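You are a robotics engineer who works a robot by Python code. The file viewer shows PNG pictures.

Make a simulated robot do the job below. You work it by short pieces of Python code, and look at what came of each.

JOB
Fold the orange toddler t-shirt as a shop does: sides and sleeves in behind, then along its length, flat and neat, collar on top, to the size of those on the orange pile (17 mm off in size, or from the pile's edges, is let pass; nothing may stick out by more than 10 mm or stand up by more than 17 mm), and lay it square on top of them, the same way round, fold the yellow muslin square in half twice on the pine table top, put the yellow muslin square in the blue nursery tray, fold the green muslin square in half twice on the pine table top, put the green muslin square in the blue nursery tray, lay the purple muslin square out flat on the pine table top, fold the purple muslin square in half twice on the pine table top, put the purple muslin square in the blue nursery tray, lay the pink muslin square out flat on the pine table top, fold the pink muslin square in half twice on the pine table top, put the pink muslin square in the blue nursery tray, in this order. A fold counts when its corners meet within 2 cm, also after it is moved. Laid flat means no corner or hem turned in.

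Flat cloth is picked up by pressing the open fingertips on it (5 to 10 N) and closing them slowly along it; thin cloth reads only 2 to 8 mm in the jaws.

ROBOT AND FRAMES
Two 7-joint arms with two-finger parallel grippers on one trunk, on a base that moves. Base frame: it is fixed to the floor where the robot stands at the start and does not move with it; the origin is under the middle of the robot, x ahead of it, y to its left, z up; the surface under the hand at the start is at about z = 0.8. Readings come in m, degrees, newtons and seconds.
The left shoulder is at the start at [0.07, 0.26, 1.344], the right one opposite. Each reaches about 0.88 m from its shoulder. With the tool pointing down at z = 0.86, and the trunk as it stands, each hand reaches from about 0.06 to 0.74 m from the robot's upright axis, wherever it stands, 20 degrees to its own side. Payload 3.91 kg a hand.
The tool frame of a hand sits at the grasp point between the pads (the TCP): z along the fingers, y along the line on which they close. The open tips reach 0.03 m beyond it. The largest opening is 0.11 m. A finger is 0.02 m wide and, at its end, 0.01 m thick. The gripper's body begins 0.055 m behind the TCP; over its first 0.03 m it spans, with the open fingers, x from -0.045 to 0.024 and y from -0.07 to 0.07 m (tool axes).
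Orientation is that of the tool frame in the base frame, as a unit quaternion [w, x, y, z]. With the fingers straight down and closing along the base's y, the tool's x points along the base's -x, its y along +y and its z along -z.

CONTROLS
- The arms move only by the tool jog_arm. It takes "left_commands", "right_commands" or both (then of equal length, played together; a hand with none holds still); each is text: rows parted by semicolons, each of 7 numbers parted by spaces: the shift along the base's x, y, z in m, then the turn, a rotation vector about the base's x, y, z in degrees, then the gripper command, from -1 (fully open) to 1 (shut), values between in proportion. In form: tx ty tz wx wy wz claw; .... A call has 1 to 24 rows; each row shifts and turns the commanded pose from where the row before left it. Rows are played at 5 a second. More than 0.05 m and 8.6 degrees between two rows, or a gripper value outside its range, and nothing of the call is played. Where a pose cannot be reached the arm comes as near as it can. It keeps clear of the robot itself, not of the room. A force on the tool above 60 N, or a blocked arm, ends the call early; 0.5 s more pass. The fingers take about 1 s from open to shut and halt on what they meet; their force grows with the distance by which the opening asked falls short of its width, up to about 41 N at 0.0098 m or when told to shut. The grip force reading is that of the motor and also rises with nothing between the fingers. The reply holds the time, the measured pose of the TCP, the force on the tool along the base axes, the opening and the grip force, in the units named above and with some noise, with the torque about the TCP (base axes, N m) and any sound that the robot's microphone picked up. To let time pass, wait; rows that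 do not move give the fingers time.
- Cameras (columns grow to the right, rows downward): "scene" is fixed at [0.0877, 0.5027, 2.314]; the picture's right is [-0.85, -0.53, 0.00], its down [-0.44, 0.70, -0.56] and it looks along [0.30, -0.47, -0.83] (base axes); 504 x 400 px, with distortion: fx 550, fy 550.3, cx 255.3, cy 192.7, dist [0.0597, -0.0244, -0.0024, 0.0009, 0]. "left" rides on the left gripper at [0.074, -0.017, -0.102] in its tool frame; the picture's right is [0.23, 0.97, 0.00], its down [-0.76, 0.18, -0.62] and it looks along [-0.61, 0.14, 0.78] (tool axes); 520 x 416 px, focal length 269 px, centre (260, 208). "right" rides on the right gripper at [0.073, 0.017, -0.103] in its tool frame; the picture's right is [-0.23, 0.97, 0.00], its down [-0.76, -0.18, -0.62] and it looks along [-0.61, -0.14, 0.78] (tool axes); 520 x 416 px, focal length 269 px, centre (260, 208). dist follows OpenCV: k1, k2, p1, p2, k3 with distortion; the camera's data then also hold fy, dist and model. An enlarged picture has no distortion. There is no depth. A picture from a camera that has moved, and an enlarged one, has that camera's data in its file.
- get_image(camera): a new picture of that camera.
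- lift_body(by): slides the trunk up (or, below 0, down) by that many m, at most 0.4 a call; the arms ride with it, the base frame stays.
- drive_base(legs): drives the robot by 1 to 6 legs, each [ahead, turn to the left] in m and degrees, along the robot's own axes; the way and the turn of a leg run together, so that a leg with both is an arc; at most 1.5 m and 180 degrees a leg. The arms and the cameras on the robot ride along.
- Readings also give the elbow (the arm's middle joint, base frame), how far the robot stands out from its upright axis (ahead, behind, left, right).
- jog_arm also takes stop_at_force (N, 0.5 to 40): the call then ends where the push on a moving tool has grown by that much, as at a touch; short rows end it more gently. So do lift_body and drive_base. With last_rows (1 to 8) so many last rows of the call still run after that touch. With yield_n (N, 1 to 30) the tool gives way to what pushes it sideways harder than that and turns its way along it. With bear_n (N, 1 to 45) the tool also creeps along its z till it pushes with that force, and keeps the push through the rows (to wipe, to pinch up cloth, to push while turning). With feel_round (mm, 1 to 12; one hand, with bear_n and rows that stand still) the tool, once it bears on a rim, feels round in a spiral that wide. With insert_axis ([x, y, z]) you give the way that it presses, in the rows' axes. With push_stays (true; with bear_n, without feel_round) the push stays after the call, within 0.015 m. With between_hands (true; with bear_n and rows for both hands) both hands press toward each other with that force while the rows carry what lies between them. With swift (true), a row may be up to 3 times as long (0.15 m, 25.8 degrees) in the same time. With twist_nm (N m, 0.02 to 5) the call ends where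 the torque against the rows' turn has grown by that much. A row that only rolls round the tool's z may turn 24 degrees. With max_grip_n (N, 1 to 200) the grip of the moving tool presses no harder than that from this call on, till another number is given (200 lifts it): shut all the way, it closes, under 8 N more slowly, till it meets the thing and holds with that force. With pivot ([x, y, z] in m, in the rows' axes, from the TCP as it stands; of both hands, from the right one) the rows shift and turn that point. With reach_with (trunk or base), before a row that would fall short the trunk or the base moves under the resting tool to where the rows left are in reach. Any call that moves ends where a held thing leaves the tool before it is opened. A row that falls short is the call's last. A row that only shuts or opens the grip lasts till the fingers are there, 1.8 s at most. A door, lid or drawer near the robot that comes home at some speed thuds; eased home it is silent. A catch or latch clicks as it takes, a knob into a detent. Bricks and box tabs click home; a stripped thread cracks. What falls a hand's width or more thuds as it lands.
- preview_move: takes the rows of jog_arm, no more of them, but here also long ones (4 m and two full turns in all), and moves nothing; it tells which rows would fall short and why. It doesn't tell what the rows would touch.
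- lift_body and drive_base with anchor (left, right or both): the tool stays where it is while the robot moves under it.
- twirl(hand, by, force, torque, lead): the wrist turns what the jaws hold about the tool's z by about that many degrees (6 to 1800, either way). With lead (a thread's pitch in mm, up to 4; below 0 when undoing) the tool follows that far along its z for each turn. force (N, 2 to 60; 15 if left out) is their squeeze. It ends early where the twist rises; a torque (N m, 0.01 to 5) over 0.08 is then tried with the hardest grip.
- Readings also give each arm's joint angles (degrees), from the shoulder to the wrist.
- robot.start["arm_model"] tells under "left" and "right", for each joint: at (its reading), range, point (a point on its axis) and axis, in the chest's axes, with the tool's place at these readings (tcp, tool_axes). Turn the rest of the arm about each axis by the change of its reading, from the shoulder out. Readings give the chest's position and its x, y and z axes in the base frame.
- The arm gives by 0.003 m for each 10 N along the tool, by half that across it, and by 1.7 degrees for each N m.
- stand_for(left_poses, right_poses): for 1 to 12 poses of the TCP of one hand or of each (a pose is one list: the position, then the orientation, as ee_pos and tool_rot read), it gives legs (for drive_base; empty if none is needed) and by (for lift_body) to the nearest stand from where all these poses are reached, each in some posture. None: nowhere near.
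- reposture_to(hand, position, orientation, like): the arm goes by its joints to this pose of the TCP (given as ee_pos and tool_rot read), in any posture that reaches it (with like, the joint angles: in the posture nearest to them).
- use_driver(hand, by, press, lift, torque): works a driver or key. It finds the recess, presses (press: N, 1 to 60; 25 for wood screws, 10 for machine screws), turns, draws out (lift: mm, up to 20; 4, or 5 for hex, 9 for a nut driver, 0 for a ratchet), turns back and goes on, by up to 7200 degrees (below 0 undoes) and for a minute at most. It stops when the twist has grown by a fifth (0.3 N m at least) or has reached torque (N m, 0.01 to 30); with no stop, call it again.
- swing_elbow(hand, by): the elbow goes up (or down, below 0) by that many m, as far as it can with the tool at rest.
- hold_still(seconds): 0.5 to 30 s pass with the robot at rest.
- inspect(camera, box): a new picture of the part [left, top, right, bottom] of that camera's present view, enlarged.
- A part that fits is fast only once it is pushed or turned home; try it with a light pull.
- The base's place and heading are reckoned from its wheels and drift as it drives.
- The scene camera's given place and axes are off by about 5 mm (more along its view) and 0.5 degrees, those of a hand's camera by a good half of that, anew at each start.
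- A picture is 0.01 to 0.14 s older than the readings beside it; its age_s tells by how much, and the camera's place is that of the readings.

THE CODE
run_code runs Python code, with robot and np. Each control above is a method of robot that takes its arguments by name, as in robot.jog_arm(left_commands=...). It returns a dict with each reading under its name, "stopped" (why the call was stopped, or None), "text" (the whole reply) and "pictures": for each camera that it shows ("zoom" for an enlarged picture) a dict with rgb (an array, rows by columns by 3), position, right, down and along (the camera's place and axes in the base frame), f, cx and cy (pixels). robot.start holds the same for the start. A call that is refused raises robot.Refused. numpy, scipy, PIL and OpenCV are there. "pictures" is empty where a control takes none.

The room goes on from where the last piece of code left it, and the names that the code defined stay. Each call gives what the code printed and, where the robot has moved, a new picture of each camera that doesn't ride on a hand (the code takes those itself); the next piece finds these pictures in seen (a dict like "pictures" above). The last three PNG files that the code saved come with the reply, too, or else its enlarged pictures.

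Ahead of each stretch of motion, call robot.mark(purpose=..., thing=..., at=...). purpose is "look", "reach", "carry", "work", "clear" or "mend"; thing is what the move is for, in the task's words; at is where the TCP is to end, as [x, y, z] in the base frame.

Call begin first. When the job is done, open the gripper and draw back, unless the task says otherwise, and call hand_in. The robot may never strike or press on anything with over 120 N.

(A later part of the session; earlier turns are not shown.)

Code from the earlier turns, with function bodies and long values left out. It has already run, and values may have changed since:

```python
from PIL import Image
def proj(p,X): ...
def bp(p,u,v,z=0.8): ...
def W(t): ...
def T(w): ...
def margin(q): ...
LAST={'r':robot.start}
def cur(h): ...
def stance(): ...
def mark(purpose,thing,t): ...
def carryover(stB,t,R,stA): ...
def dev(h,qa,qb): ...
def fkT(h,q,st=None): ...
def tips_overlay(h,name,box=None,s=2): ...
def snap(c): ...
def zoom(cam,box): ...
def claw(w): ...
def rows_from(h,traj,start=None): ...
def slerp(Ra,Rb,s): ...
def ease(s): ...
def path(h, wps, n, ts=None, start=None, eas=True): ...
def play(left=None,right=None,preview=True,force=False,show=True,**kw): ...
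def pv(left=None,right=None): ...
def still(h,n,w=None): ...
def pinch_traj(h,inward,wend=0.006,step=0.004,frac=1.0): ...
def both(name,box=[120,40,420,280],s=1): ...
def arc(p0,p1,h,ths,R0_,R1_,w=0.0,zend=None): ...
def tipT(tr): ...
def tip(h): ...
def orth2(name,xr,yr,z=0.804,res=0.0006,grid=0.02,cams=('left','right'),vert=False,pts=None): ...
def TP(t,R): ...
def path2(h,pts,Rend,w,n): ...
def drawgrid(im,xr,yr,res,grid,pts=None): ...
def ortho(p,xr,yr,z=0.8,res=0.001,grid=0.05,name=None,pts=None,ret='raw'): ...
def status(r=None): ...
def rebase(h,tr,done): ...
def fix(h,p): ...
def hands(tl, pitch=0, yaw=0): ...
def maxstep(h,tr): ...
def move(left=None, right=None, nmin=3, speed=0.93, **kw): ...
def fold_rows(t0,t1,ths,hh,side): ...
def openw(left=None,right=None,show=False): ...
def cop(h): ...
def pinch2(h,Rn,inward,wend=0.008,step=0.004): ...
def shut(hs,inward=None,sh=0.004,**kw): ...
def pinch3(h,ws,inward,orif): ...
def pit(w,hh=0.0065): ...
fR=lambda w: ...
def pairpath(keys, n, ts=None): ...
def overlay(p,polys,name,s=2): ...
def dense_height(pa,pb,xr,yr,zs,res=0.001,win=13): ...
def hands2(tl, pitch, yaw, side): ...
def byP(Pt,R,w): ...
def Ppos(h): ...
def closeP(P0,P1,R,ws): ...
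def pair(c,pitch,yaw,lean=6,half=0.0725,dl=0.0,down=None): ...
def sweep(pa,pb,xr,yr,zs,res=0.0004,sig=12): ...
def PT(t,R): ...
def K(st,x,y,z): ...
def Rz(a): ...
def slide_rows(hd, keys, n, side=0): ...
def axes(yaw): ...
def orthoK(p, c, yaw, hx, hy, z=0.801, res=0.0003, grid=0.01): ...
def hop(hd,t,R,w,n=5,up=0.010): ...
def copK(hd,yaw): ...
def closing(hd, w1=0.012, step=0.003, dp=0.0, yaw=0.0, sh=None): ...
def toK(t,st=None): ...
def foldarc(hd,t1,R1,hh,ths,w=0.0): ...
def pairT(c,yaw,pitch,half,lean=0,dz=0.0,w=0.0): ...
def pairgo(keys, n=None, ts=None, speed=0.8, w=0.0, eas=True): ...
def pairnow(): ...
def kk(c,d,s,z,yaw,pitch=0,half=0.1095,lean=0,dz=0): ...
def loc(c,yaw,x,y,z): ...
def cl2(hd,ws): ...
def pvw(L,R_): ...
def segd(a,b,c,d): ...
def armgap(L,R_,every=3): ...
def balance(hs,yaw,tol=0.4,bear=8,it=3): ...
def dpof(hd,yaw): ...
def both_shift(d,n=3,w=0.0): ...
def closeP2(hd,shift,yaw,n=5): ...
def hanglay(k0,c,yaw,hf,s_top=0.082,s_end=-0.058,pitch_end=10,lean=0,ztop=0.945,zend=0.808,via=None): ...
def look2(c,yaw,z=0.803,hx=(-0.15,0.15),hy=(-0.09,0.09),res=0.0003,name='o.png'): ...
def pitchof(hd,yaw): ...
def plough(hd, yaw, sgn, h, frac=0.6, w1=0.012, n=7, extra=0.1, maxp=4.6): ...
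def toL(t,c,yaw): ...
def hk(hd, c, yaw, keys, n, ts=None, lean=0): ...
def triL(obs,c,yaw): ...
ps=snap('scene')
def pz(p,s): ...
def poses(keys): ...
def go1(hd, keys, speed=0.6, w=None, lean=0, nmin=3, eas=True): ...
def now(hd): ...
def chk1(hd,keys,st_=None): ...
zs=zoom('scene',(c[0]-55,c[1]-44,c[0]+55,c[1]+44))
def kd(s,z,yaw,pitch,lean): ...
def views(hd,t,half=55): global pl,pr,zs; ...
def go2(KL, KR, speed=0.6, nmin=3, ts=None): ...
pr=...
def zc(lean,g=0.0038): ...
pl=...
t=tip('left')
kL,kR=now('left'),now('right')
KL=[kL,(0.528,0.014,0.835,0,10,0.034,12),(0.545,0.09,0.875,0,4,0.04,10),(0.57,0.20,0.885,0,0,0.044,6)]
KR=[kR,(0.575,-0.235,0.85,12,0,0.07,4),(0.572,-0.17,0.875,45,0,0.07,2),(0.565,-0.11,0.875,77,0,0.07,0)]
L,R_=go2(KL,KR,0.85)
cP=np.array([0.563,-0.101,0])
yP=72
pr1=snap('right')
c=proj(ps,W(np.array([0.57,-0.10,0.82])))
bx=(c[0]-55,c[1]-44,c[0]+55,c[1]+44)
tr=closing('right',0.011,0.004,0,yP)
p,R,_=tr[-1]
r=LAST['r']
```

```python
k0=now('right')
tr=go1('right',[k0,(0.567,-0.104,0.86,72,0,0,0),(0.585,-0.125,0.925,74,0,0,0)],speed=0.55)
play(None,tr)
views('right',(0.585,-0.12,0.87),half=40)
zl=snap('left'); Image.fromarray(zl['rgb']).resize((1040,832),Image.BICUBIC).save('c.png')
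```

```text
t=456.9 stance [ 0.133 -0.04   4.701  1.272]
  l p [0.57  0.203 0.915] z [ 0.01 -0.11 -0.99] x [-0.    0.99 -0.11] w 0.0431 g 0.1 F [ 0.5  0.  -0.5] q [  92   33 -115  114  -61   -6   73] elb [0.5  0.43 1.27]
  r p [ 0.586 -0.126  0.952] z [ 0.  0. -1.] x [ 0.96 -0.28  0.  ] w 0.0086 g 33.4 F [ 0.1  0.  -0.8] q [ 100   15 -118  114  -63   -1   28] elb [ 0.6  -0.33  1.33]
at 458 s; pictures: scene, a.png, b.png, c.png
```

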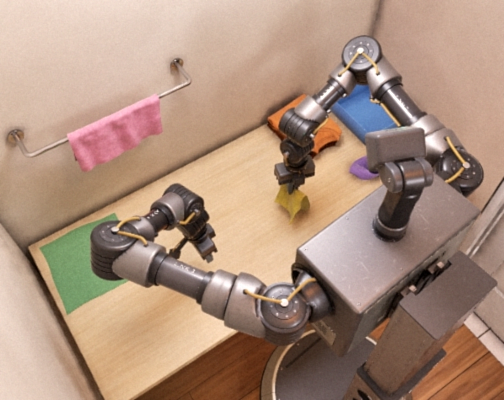

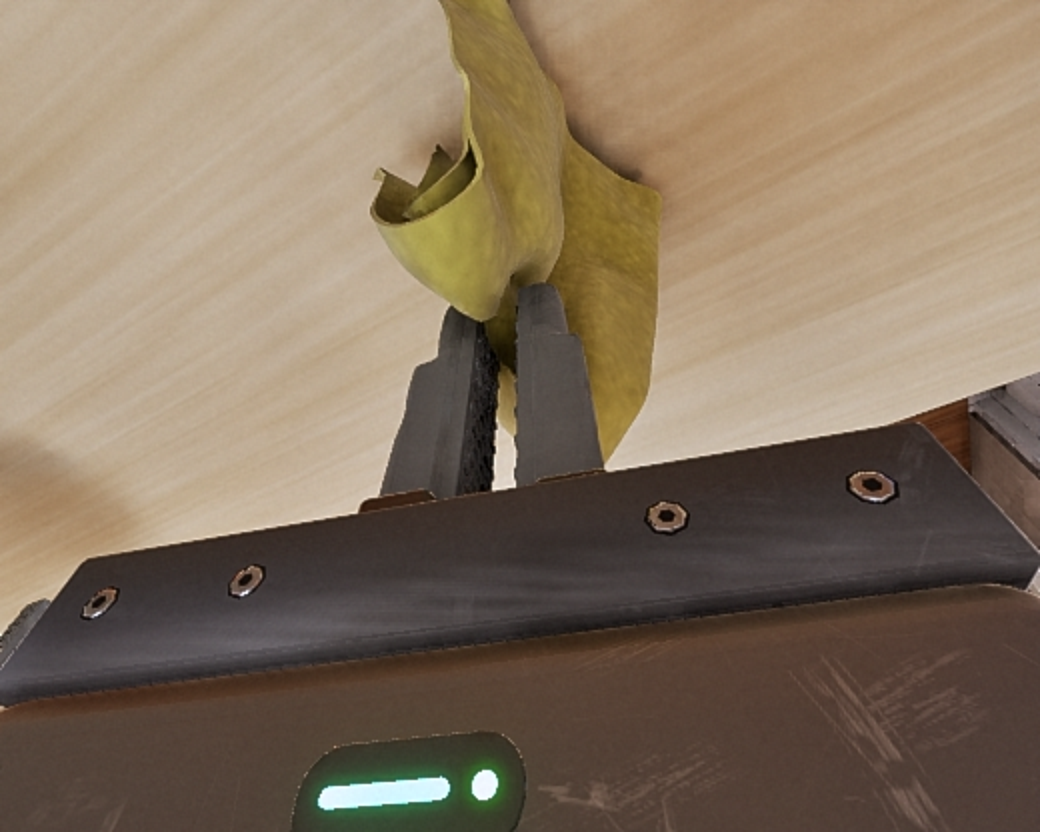

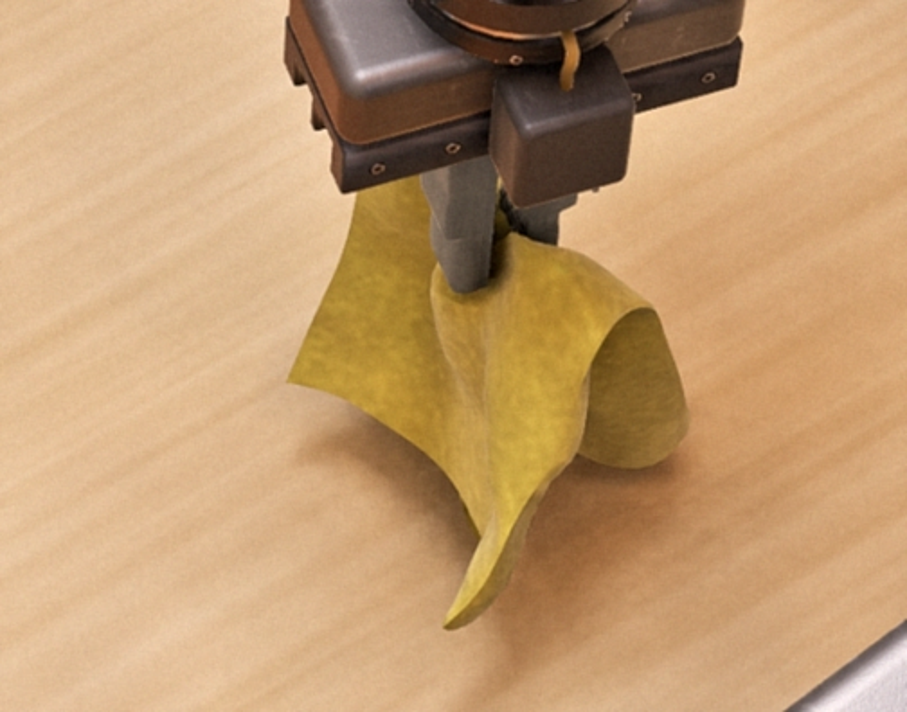

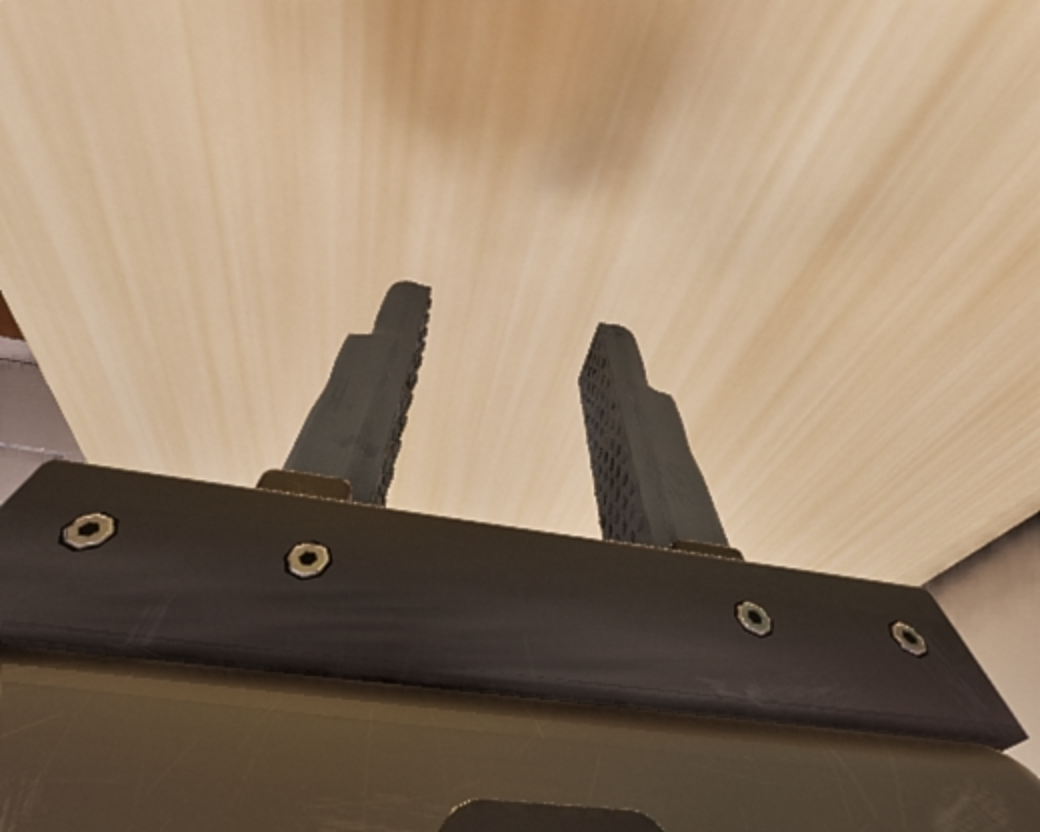

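```python
k0=now('right')
mark('mend','yellow muslin square',TP((0.60,-0.05,0.803),hands2(0,0,0,1)))
tr=go1('right',[k0,(0.595,-0.145,0.935,40,0,0,0),(0.60,-0.15,0.925,8,0,0,0),(0.60,-0.12,0.895,0,0,0,0),(0.60,-0.098,0.872,0,0,0,0)],speed=0.8)
play(None,tr)
views('right',(0.60,-0.10,0.84),half=45)
```

```text
t=462.0 stance [ 0.133 -0.039  4.701  1.273]
  l p [0.57  0.203 0.915] z [ 0.01 -0.11 -0.99] x [-0.    0.99 -0.11] w 0.0431 g 0.1 F [ 0.4 -0.  -0.4] q [  92   33 -115  113  -61   -6   73] elb [0.5  0.43 1.27]
  r p [ 0.6   -0.097  0.901] z [-0.  0. -1.] x [ 0.01 -1.   -0.  ] w 0.0086 g 33.5 F [-0.   0.1 -0.6] q [  91   11 -115  103  -65   -4   95] elb [ 0.6  -0.31  1.27]
at 462 s; pictures: scene, a.png, b.png
```

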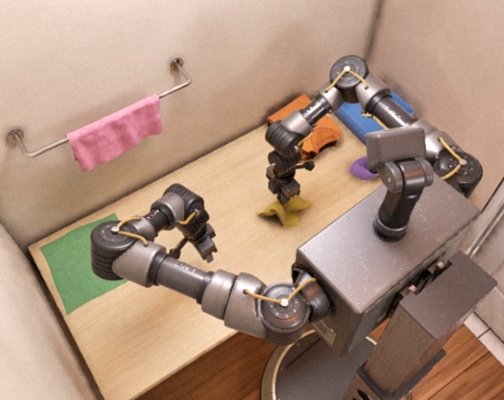

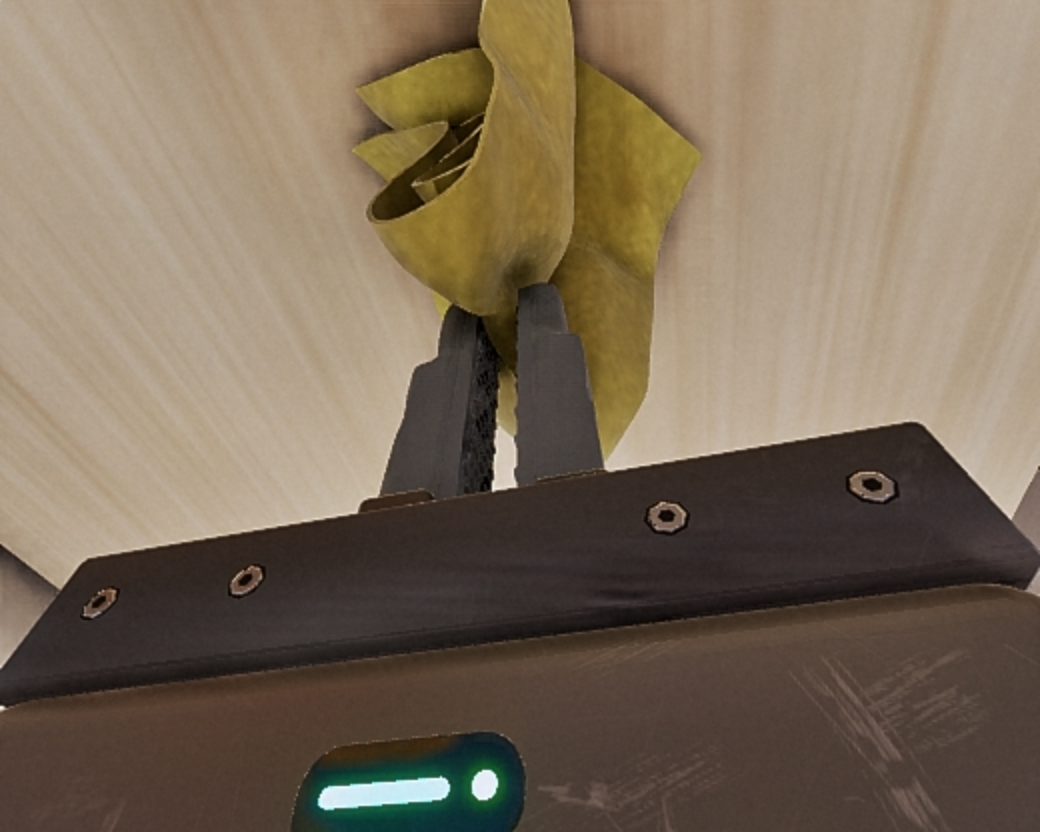

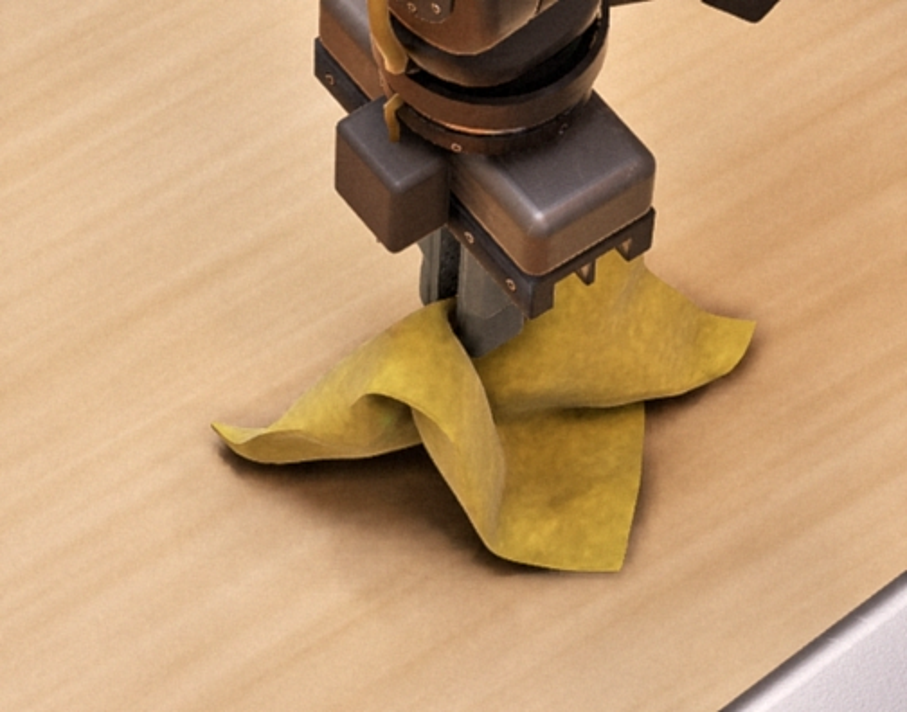

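```python
k0=now('right')
tr=go1('right',[k0,(0.60,-0.088,0.85,-6,0,0,0),(0.60,-0.078,0.826,3,0,0,0),(0.60,-0.07,0.806,0,0,0,0)],speed=0.5)
play(None,tr)
views('right',(0.60,-0.08,0.82),half=45)
```

```text
t=464.4 stance [ 0.133 -0.04   4.701  1.273]
  l p [0.57  0.203 0.915] z [ 0.01 -0.11 -0.99] x [-0.    0.99 -0.11] w 0.0431 g 0.1 F [ 0.4 -0.  -0.4] q [  92   33 -115  113  -61   -6   73] elb [0.5  0.43 1.27]
  r p [ 0.6   -0.07   0.838] z [ 0.  0. -1.] x [-0. -1.  0.] w 0.0086 g 33.5 F [ 0.3 -0.2  3.8] q [  84    6 -118   93  -62   -8   92] elb [ 0.6  -0.28  1.22]
at 465 s; pictures: scene, a.png, b.png
```

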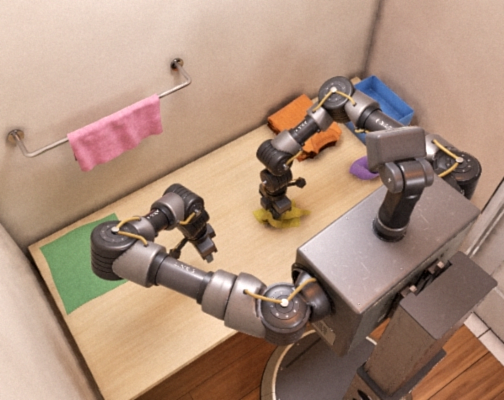

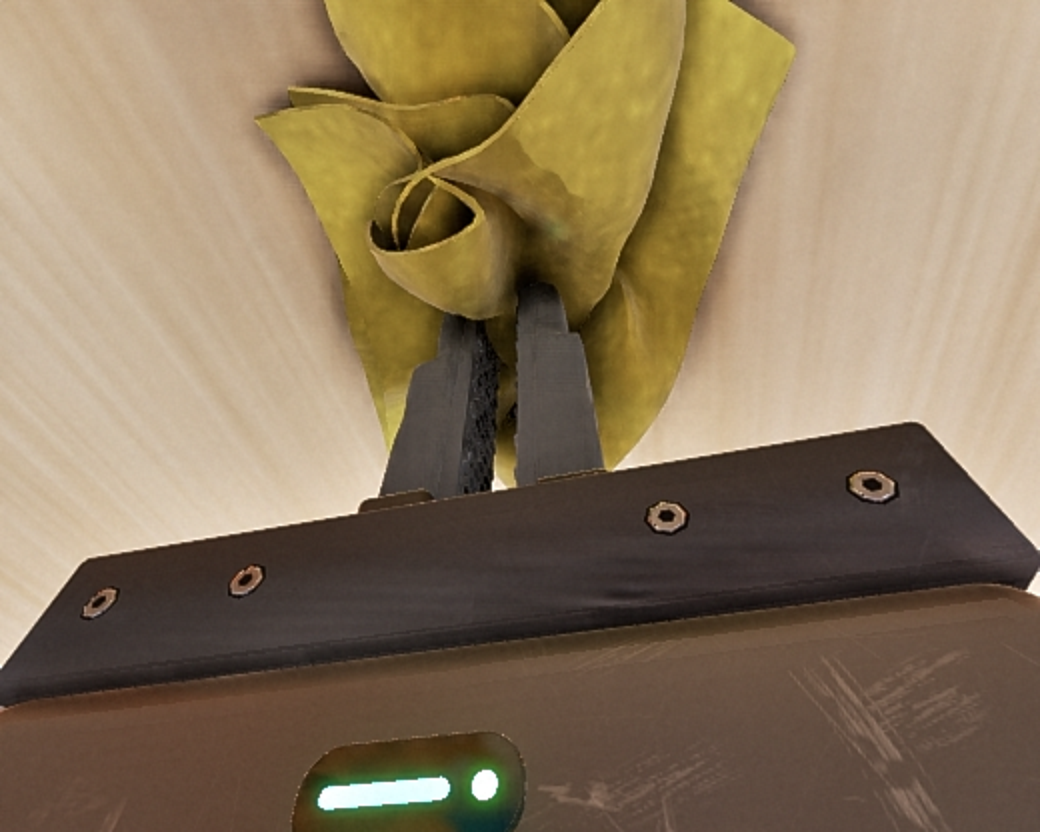

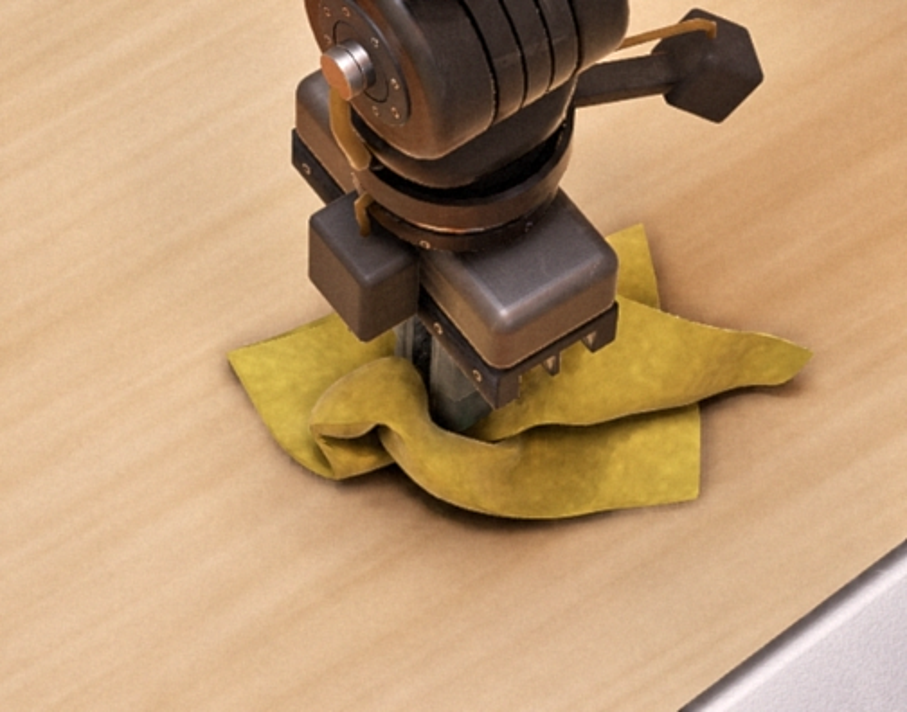

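```python
for nm,p_,z in [('M1a',(229,355),0.803),('K4',(812,353),0.806),('K3',(642,226),0.802),('K3e',(660,305),0.802),('M1b',(698,498),0.802)]: print(nm,T(bp(zs,*pz(p_,1.8),z)).round(3))
for nm,p_,z in [('K1',(256,121),0.808),('K2',(290,88),0.803),('M1b',(795,48),0.802)]: print(nm,T(bp(pr,*pz(p_,2),z)).round(3))
o1=ortho(zs,(0.49,0.72),(-0.22,0.05),z=0.803,res=0.0003,grid=0.02,name='a.png')
o1=ortho(pr,(0.49,0.72),(-0.22,0.05),z=0.803,res=0.0003,grid=0.02,name='b.png')
```

```text
M1a [ 0.651 -0.025  0.803]
K4 [ 0.543 -0.182  0.806]
K3 [ 0.616 -0.167  0.802]
K3e [ 0.588 -0.154  0.802]
M1b [ 0.522 -0.12   0.802]
K1 [ 0.641 -0.132  0.808]
K2 [ 0.633 -0.135  0.803]
M1b [ 0.526 -0.117  0.802]
at 465 s; pictures: a.png, b.png
```

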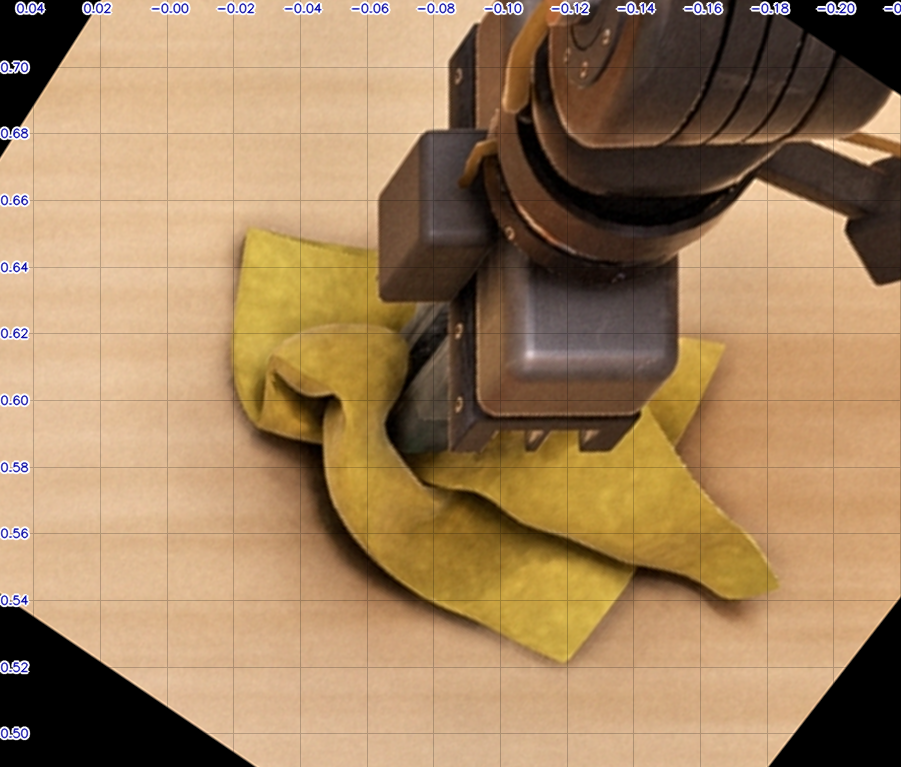

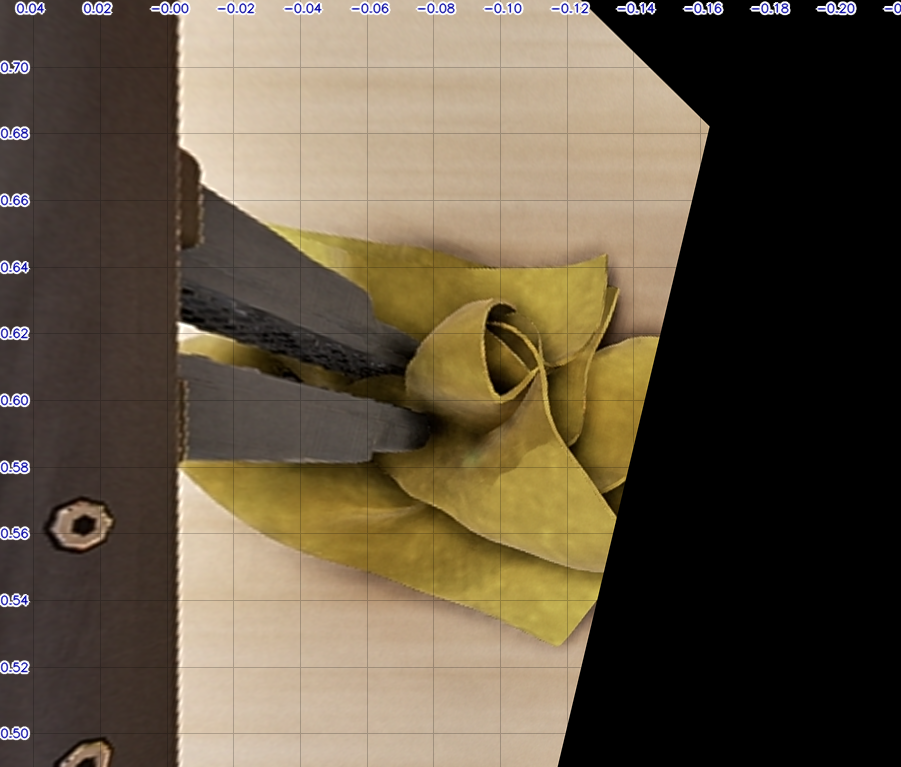

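```python
st=stance()
def pairkeys(c,yaw,hf,z,pitch=0,lean=0,w=0,dz=0):
    a,b=axes(yaw); c=np.array([c[0],c[1],0.])
    return ((*(c+b*hf)[:2],z+dz,yaw,pitch,w,lean),(*(c-b*hf)[:2],z-dz,yaw,pitch,w,lean))
c2=np.array([0.62,-0.02,0])   # centre of the doubled cloth when laid
a,b=axes(-45)
top=pairkeys(c2+0.085*a,-45,0.108,0.93,30); end=pairkeys(c2-0.045*a,-45,0.108,0.81,12)
sec=pairkeys(c2,45,0.045,0.803,0,12); a2,b2=axes(45)
top2=pairkeys(c2+0.06*a2,45,0.045,0.93,30,12); end2=pairkeys(c2-0.07*a2,45,0.045,0.81,12,12)
print('left'); chk1('left',[(0.62,0.05,0.87,-50,0,0,0),(0.634,-0.04,0.803,-94,2,0,0),top[0],end[0],sec[0],top2[0],end2[0]])
print('right'); chk1('right',[(0.54,-0.11,0.803,-27,2,0,8),top[1],end[1],sec[1],top2[1],end2[1]])
```

```text
left
   left [0.62 0.05 0.9 ] q [  90.    4. -113.   90.  -67.   -1.   31.] err 0.000 m 17 elb [0.56 0.26 1.26]
   left [ 0.634 -0.039  0.833] q [  77.   -8. -108.   66.  -68.   -4.  -24.] err 0.000 m 14 elb [0.55 0.17 1.18]
   left [0.746 0.007 0.956] q [ 80.  13. -90.  82. -57. -18.  12.] err 0.000 m 27 elb [0.55 0.31 1.21]
   left [0.66  0.093 0.839] q [  74.   17. -100.   86.  -62.  -17.   15.] err 0.000 m 21 elb [0.53 0.34 1.17]
   left [0.584 0.016 0.832] q [  72.    9. -102.   96.  -67.  -26.  123.] err 0.000 m 17 elb [0.53 0.28 1.15]
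   left [0.616 0.048 0.955] q [ 101.  -10. -123.  110.  -77.  -24.  158.] err 0.000 m 6 elb [0.55 0.17 1.33]
   left [ 0.53  -0.038  0.839] q [  77.   -9. -114.  100.  -76.  -33.  151.] err 0.000 m 7 elb [0.54 0.17 1.18]
right
   right [ 0.537 -0.113  0.833] q [  75.   19. -110.  114.  -67.  -29.  123.] err 0.000 m 17 elb [ 0.58 -0.36  1.17]
   right [ 0.593 -0.146  0.956] q [ 104.   -6. -129.  118.  -77.  -10.  171.] err 0.000 m 1 elb [ 0.58 -0.2   1.35]
   right [ 0.507 -0.06   0.839] q [  82.   -6. -120.  107.  -76.  -20.  165.] err 0.000 m 6 elb [ 0.58 -0.2   1.2 ]
   right [ 0.656 -0.056  0.832] q [  78.    8. -107.   72.  -64.    5.   24.] err 0.000 m 20 elb [ 0.59 -0.29  1.18]
   right [ 0.688 -0.024  0.955] q [ 78.  23. -90.  98. -54. -16.  23.] err 0.000 m 30 elb [ 0.58 -0.38  1.2 ]
   right [ 0.602 -0.11   0.839] q [ 70.  27. -98. 101. -60. -16.  26.] err 0.000 m 24 elb [ 0.56 -0.41  1.15]
at 465 s; pictures: none, as the robot has not moved
```

```python
import io,contextlib
def marg(hd,keys):
    with contextlib.redirect_stdout(io.StringIO()) as f: qs=chk1(hd,keys)
    errs=[float(l.split('err ')[1].split()[0]) for l in f.getvalue().splitlines()]
    return [int(margin(q)) if e<0.002 else -9 for q,e in zip(qs,errs)],[int(q[6]) for q in qs]
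for cc,y1,pt in [((0.645,-0.04),-42,25),((0.65,-0.02),-42,22),((0.66,-0.01),-45,22),((0.64,-0.02),-40,22)]:
    c2=np.array([*cc,0]); a,b=axes(y1); y2=y1+90; a2,b2=axes(y2)
    top=pairkeys(c2+0.085*a,y1,0.108,0.925,pt); end=pairkeys(c2-0.045*a,y1,0.108,0.81,10)
    sec=pairkeys(c2,y2,0.045,0.803,0,12); top2=pairkeys(c2+0.07*a2,y2,0.045,0.925,pt,12); end2=pairkeys(c2-0.06*a2,y2,0.045,0.81,10,12)
    print(cc,y1,'L',marg('left',[(0.634,-0.04,0.803,-94,2,0,0),top[0],end[0],sec[0],top2[0],end2[0]]),'R',marg('right',[(0.54,-0.11,0.803,-27,2,0,8),top[1],end[1],sec[1],top2[1],end2[1]]))
```

```text
(0.645, -0.04) -42 L ([14, 24, 20, 16, 8, 9], [-23, 12, 17, 121, 148, 142]) R ([17, 8, 10, 19, 28, 23], [122, 154, 154, 15, 17, 17])
(0.65, -0.02) -42 L ([14, 22, 20, 17, 10, 9], [-23, 11, 14, 120, 143, 141]) R ([17, 9, 9, 19, 26, 23], [122, 150, 152, 14, 18, 18])
(0.66, -0.01) -45 L ([14, 23, 20, 18, 11, 11], [-23, 5, 7, 113, 135, 135]) R ([17, 9, 9, 19, 26, 23], [122, 152, 153, 15, 19, 21])
(0.64, -0.02) -40 L ([14, 22, 20, 16, 10, 9], [-23, 16, 19, 124, 148, 146]) R ([17, 9, 9, 19, 26, 23], [122, 150, 153, 14, 17, 17])
at 465 s; pictures: none, as the robot has not moved
```

```python
openw(right=0.03)
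kL,kR=now('left'),now('right')
mark('mend','yellow muslin square',TP((0.638,-0.03,0.803),hands2(0,2,-94,0)))
KR=[kR,(0.598,-0.075,0.85,-2,0,0.036,0),(0.565,-0.135,0.875,-14,0,0.036,8),(0.535,-0.185,0.87,-24,0,0.036,12)]
KL=[kL,(0.585,0.17,0.885,-15,0,0.042,5),(0.62,0.06,0.875,-60,1,0.04,2),(0.638,-0.028,0.84,-94,2,0.038,0)]
L,R_=go2(KL,KR,0.85,ts=[0,0.2,0.55,1]); print(len(L)); armgap(L,R_,4)
if play(L,R_):
    views('left',(0.60,-0.08,0.82),half=45)
    o1=ortho(pl,(0.52,0.70),(-0.17,0.03),z=0.803,res=0.00025,grid=0.01,name='c.png')
```

```text
open {'left': 0.0431, 'right': 0.0296}
26
0 wrist 0.302 fore 0.302 [  90.   33. -111.  113.  -65.   -7.   72.] [  81.    7. -113.   93.  -66.  -10.   90.]
4 wrist 0.280 fore 0.280 [  90.   30. -110.  110.  -66.   -5.   65.] [  85.    8. -113.   97.  -67.   -8.   94.]
8 wrist 0.250 fore 0.250 [  91.   22. -112.  104.  -66.   -2.   50.] [  88.   11. -113.  103.  -67.   -7.  100.]
12 wrist 0.242 fore 0.242 [  90.    9. -113.   94.  -66.    1.   25.] [  87.   23. -110.  116.  -65.  -14.  108.]
16 wrist 0.239 fore 0.239 [  89.    2. -112.   85.  -66.    1.    6.] [  85.   29. -109.  123.  -65.  -19.  112.]
20 wrist 0.240 fore 0.240 [  86.   -3. -111.   78.  -67.    1.   -9.] [  83.   34. -108.  127.  -65.  -23.  115.]
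24 wrist 0.241 fore 0.241 [  84.   -6. -110.   73.  -68.    0.  -18.] [  82.   36. -108.  129.  -65.  -25.  116.]
25 wrist 0.241 fore 0.241 [  83.   -6. -110.   73.  -68.   -0.  -19.] [  82.   36. -108.  129.  -65.  -25.  117.]
t=471.5 stance [ 0.133 -0.04   4.701  1.273]
  l p [ 0.638 -0.027  0.87 ] z [-0.   -0.03 -1.  ] x [ 1.   -0.07 -0.  ] w 0.0372 g 0.1 F [ 0.7  0.2 -0.5] q [  91  -10 -125   76  -54    9  -10] elb [0.56 0.17 1.26]
  r p [ 0.532 -0.192  0.898] z [ 0.08  0.19 -0.98] x [-0.4  -0.89 -0.2 ] w 0.0355 g 0.1 F [-0.1  0.1 -0.5] q [  87   34 -115  129  -59  -25  117] elb [ 0.57 -0.46  1.24]
at 472 s; pictures: scene, a.png, b.png, c.png
```

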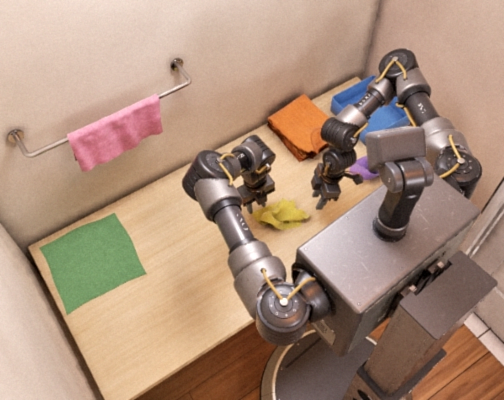

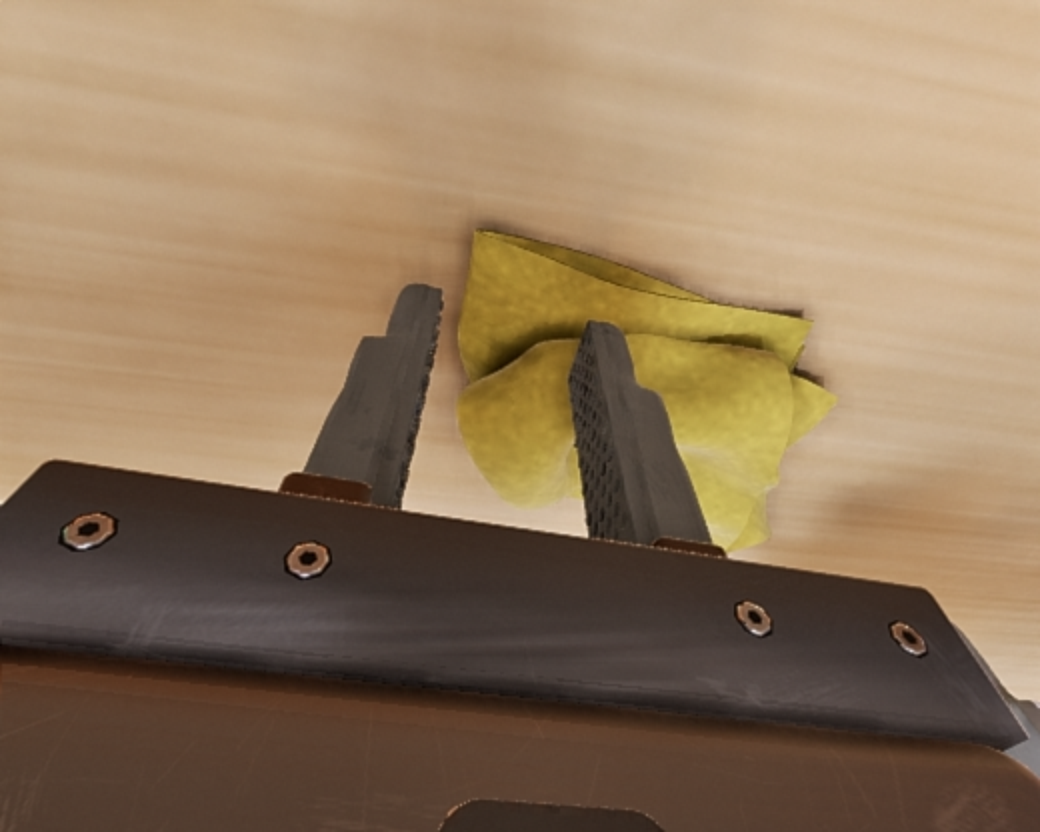

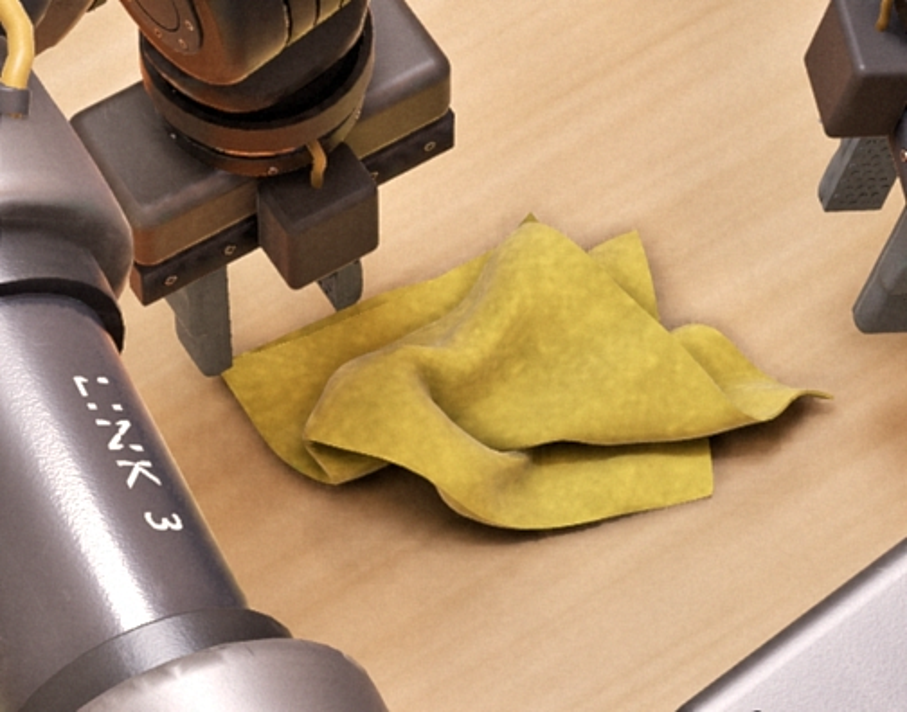

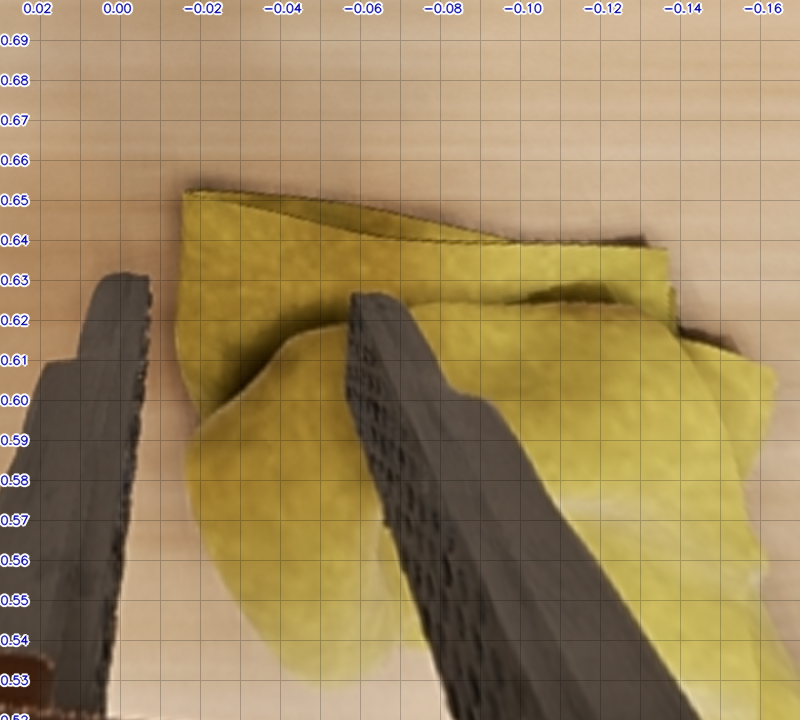

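```python
def grab_plough(hd,c,yaw,w0=0.037,h=0.0019,frac=0.6,lean=0,bear=8,via=None,wmid=None):
    side=0 if hd=='left' else 1; pt=np.degrees(np.arcsin(h/(w0+0.01))); zl_=0.01*abs(np.sin(np.radians(lean)))
    keys=[now(hd)]+(via or [])+[(c[0],c[1],0.817+zl_,yaw,pt,w0,lean),(c[0],c[1],0.8048+zl_,yaw,pt,w0,lean)]
    tr=go1(hd,keys,speed=0.6); P=(lambda t,**k: play(t,None,show=False,**k)) if hd=='left' else (lambda t,**k: play(None,t,show=False,**k))
    if P(tr) is None: return
    P(still(hd,3),bear_n=bear); print('down',np.round(now(hd),4),T(LAST['r'][hd+'_ft_force']).round(1),copK(hd,yaw))
    tr=plough(hd,yaw,+1,h,frac=frac,w1=wmid or 0.011,n=int(np.ceil((w0-(wmid or 0.011))/0.004)),extra=0.0,maxp=4.6)
    if wmid is None: p,R,_=tr[-1]; tr+=[(p+axes(yaw)[0]*0.001,R,0.0)]
    P(tr,bear_n=bear); r=LAST['r']; print('shut',np.round(now(hd),4),r[hd+'_grip_width'],r[hd+'_gripper_force'],copK(hd,yaw))
grab_plough('left',(0.641,-0.0285),-92,via=[(0.648,-0.0285,0.828,-92,2,0.037,0)])
views('left',(0.60,-0.08,0.82),half=45)
```

```text
down [  0.642  -0.029   0.801 -92.021   2.646   0.037  -0.259] [1.5 0.1 8.8] [ 0.009 -0.018]
shut [  0.641  -0.037   0.802 -92.153   4.589   0.     -0.007] 0.0034 6.9 [ 0.003 -0.021]
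at 480 s; pictures: scene, a.png, b.png
```

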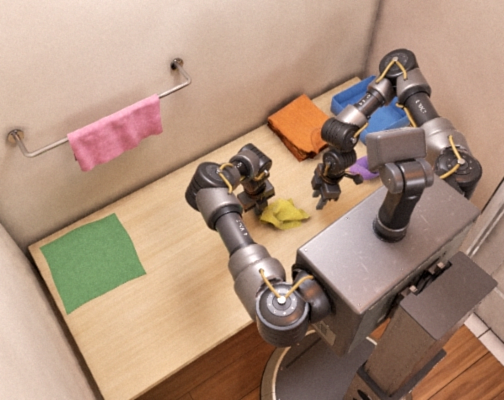

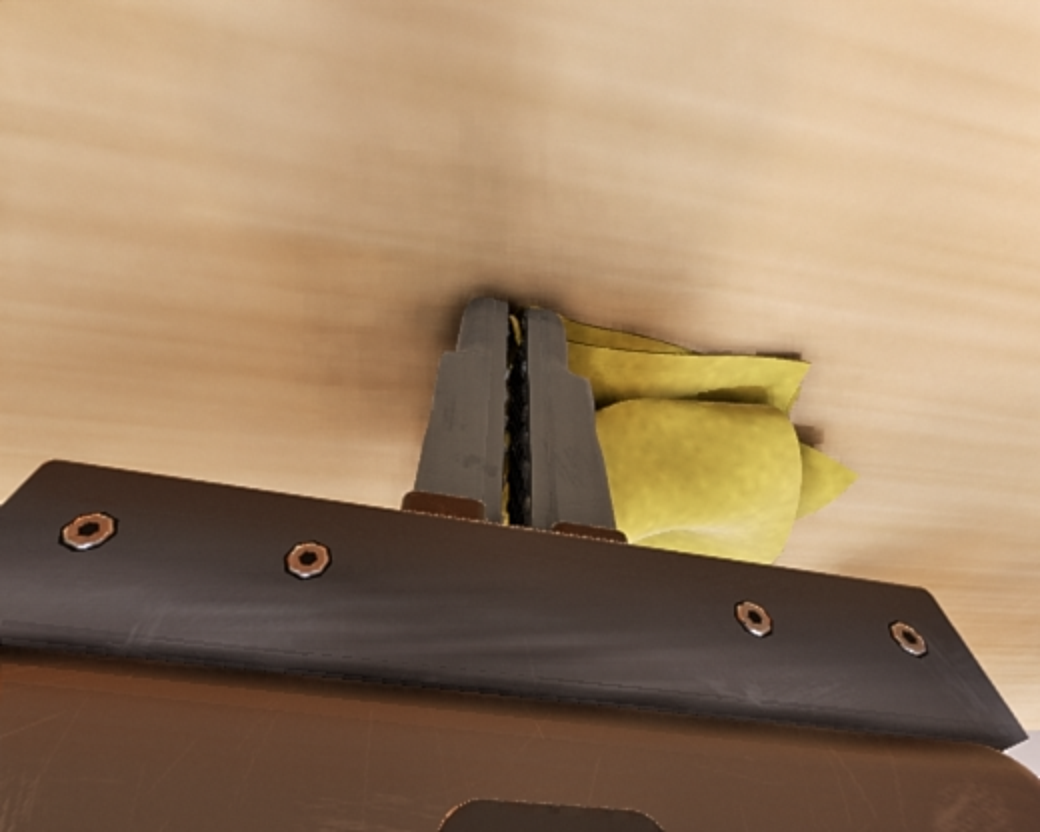

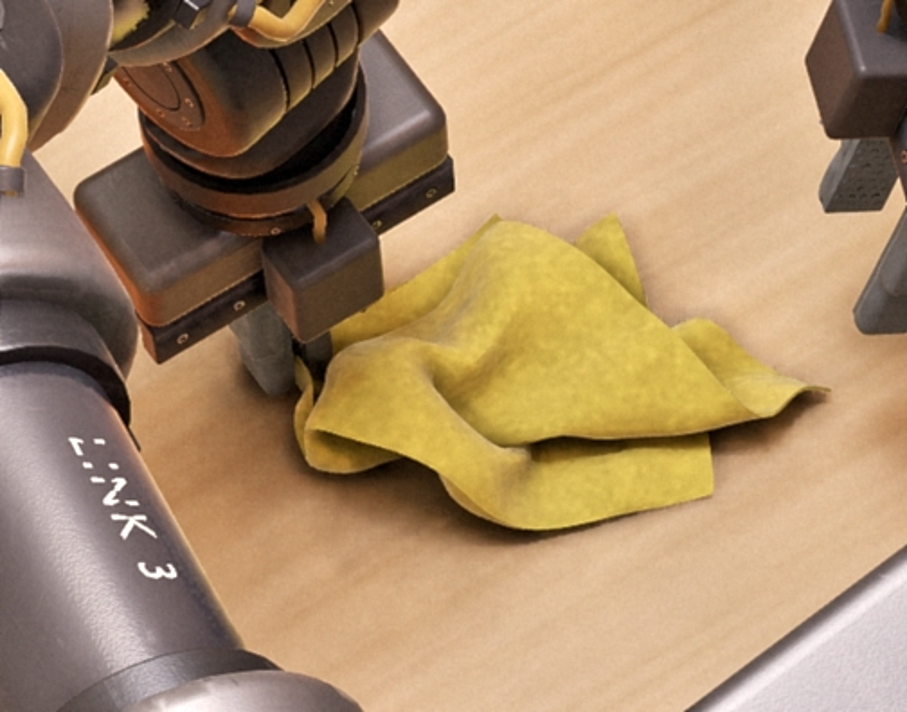

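```python
kL=now('left')
tr=go1('left',[kL,(0.655,-0.012,0.84,-80,4,0,0),(0.672,0.035,0.88,-58,3,0,0),(0.675,0.075,0.885,-42,2,0,0)],speed=0.7)
play(tr,None)
views('right',(0.61,-0.04,0.82),half=50)
```

```text
t=482.8 stance [ 0.133 -0.04   4.701  1.272]
  l p [0.674 0.076 0.911] z [ 0.03 -0.02 -1.  ] x [0.67 0.74 0.  ] w 0.0030 g 5.9 F [ 0.6 -0.1 -0.7] q [  90    7 -111   81  -67    2   28] elb [0.56 0.27 1.26]
  r p [ 0.532 -0.192  0.898] z [ 0.08  0.19 -0.98] x [-0.4  -0.89 -0.2 ] w 0.0355 g 0.0 F [-0.2  0.1 -0.6] q [  87   34 -115  130  -59  -25  118] elb [ 0.57 -0.46  1.24]
at 483 s; pictures: scene, a.png, b.png
```

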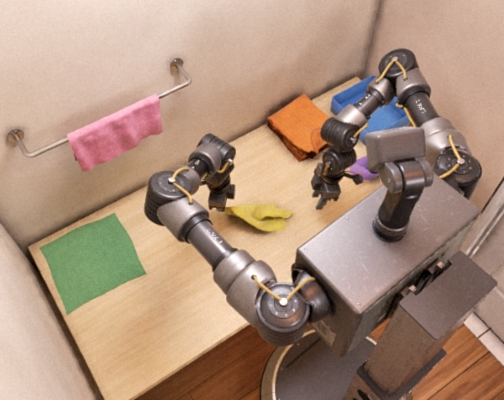

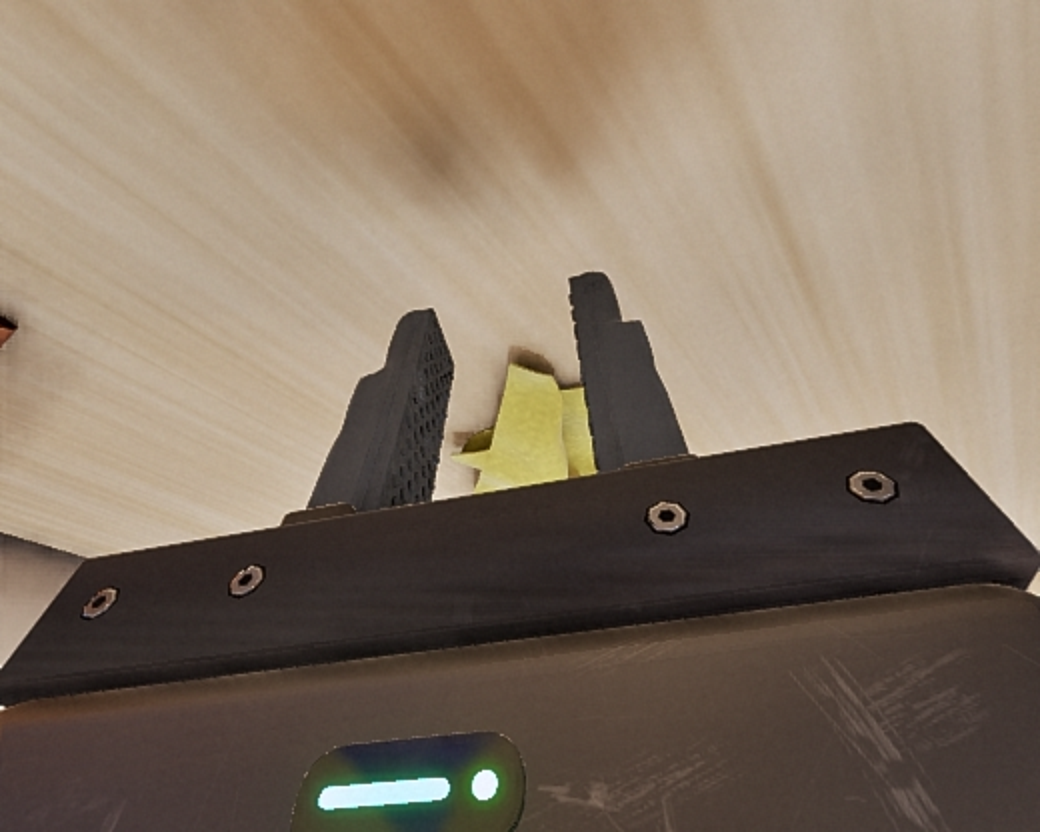

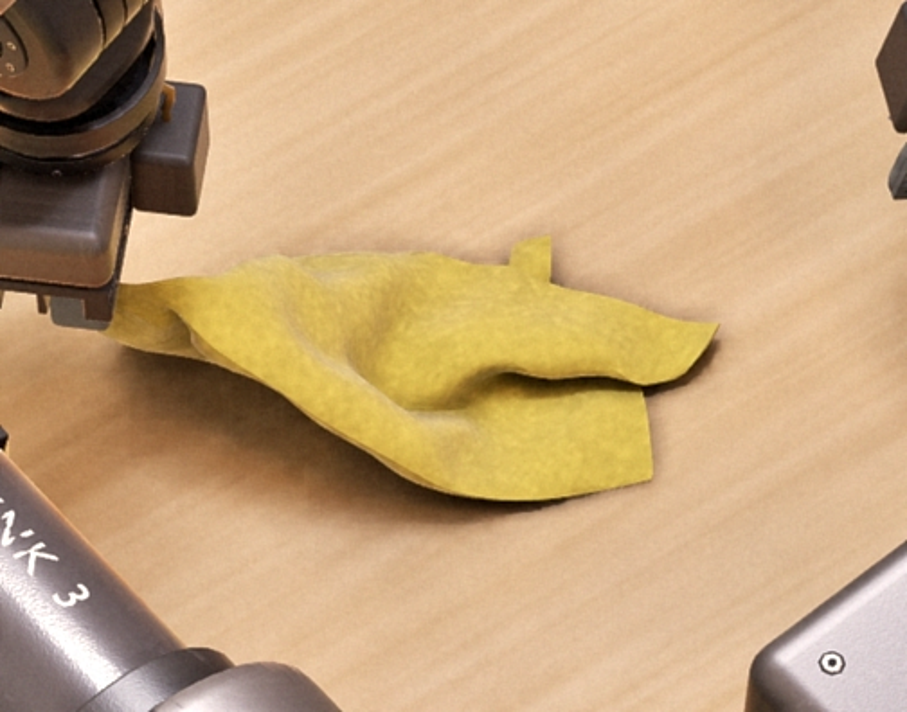

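```python
for nm,p_,z in [('M1b',(653,478),0.802),('e1',(642,390),0.802),('s1',(560,497),0.803),('K4',(718,324),0.81)]: print(nm,T(bp(zs,*pz(p_,1.8),z)).round(4))
m=T(bp(zs,*pz((653,478),1.8),0.802))+np.array([0.003,0.004,0]); yB=-28
t=loc(m,yB,0.010,0.014,0.835)
tr=go1('right',[now('right'),(*t,yB,2,0.028,0)],speed=0.7)
play(None,tr,show=False)
views('right',(0.56,-0.08,0.82),half=40)
Image.fromarray(orthoK(pr,m,yB,(-0.03,0.12),(-0.06,0.09),z=0.803,res=0.0002)).save('c.png'); print(m,np.round(now('right'),4))
```

```text
M1b [ 0.54  -0.077  0.802]
e1 [ 0.572 -0.096  0.802]
s1 [ 0.552 -0.045  0.803]
K4 [ 0.576 -0.132  0.81 ]
[ 0.543 -0.073  0.802] [  0.559  -0.065   0.835 -28.084   2.139   0.028   0.234]
at 484 s; pictures: scene, a.png, b.png, c.png
```

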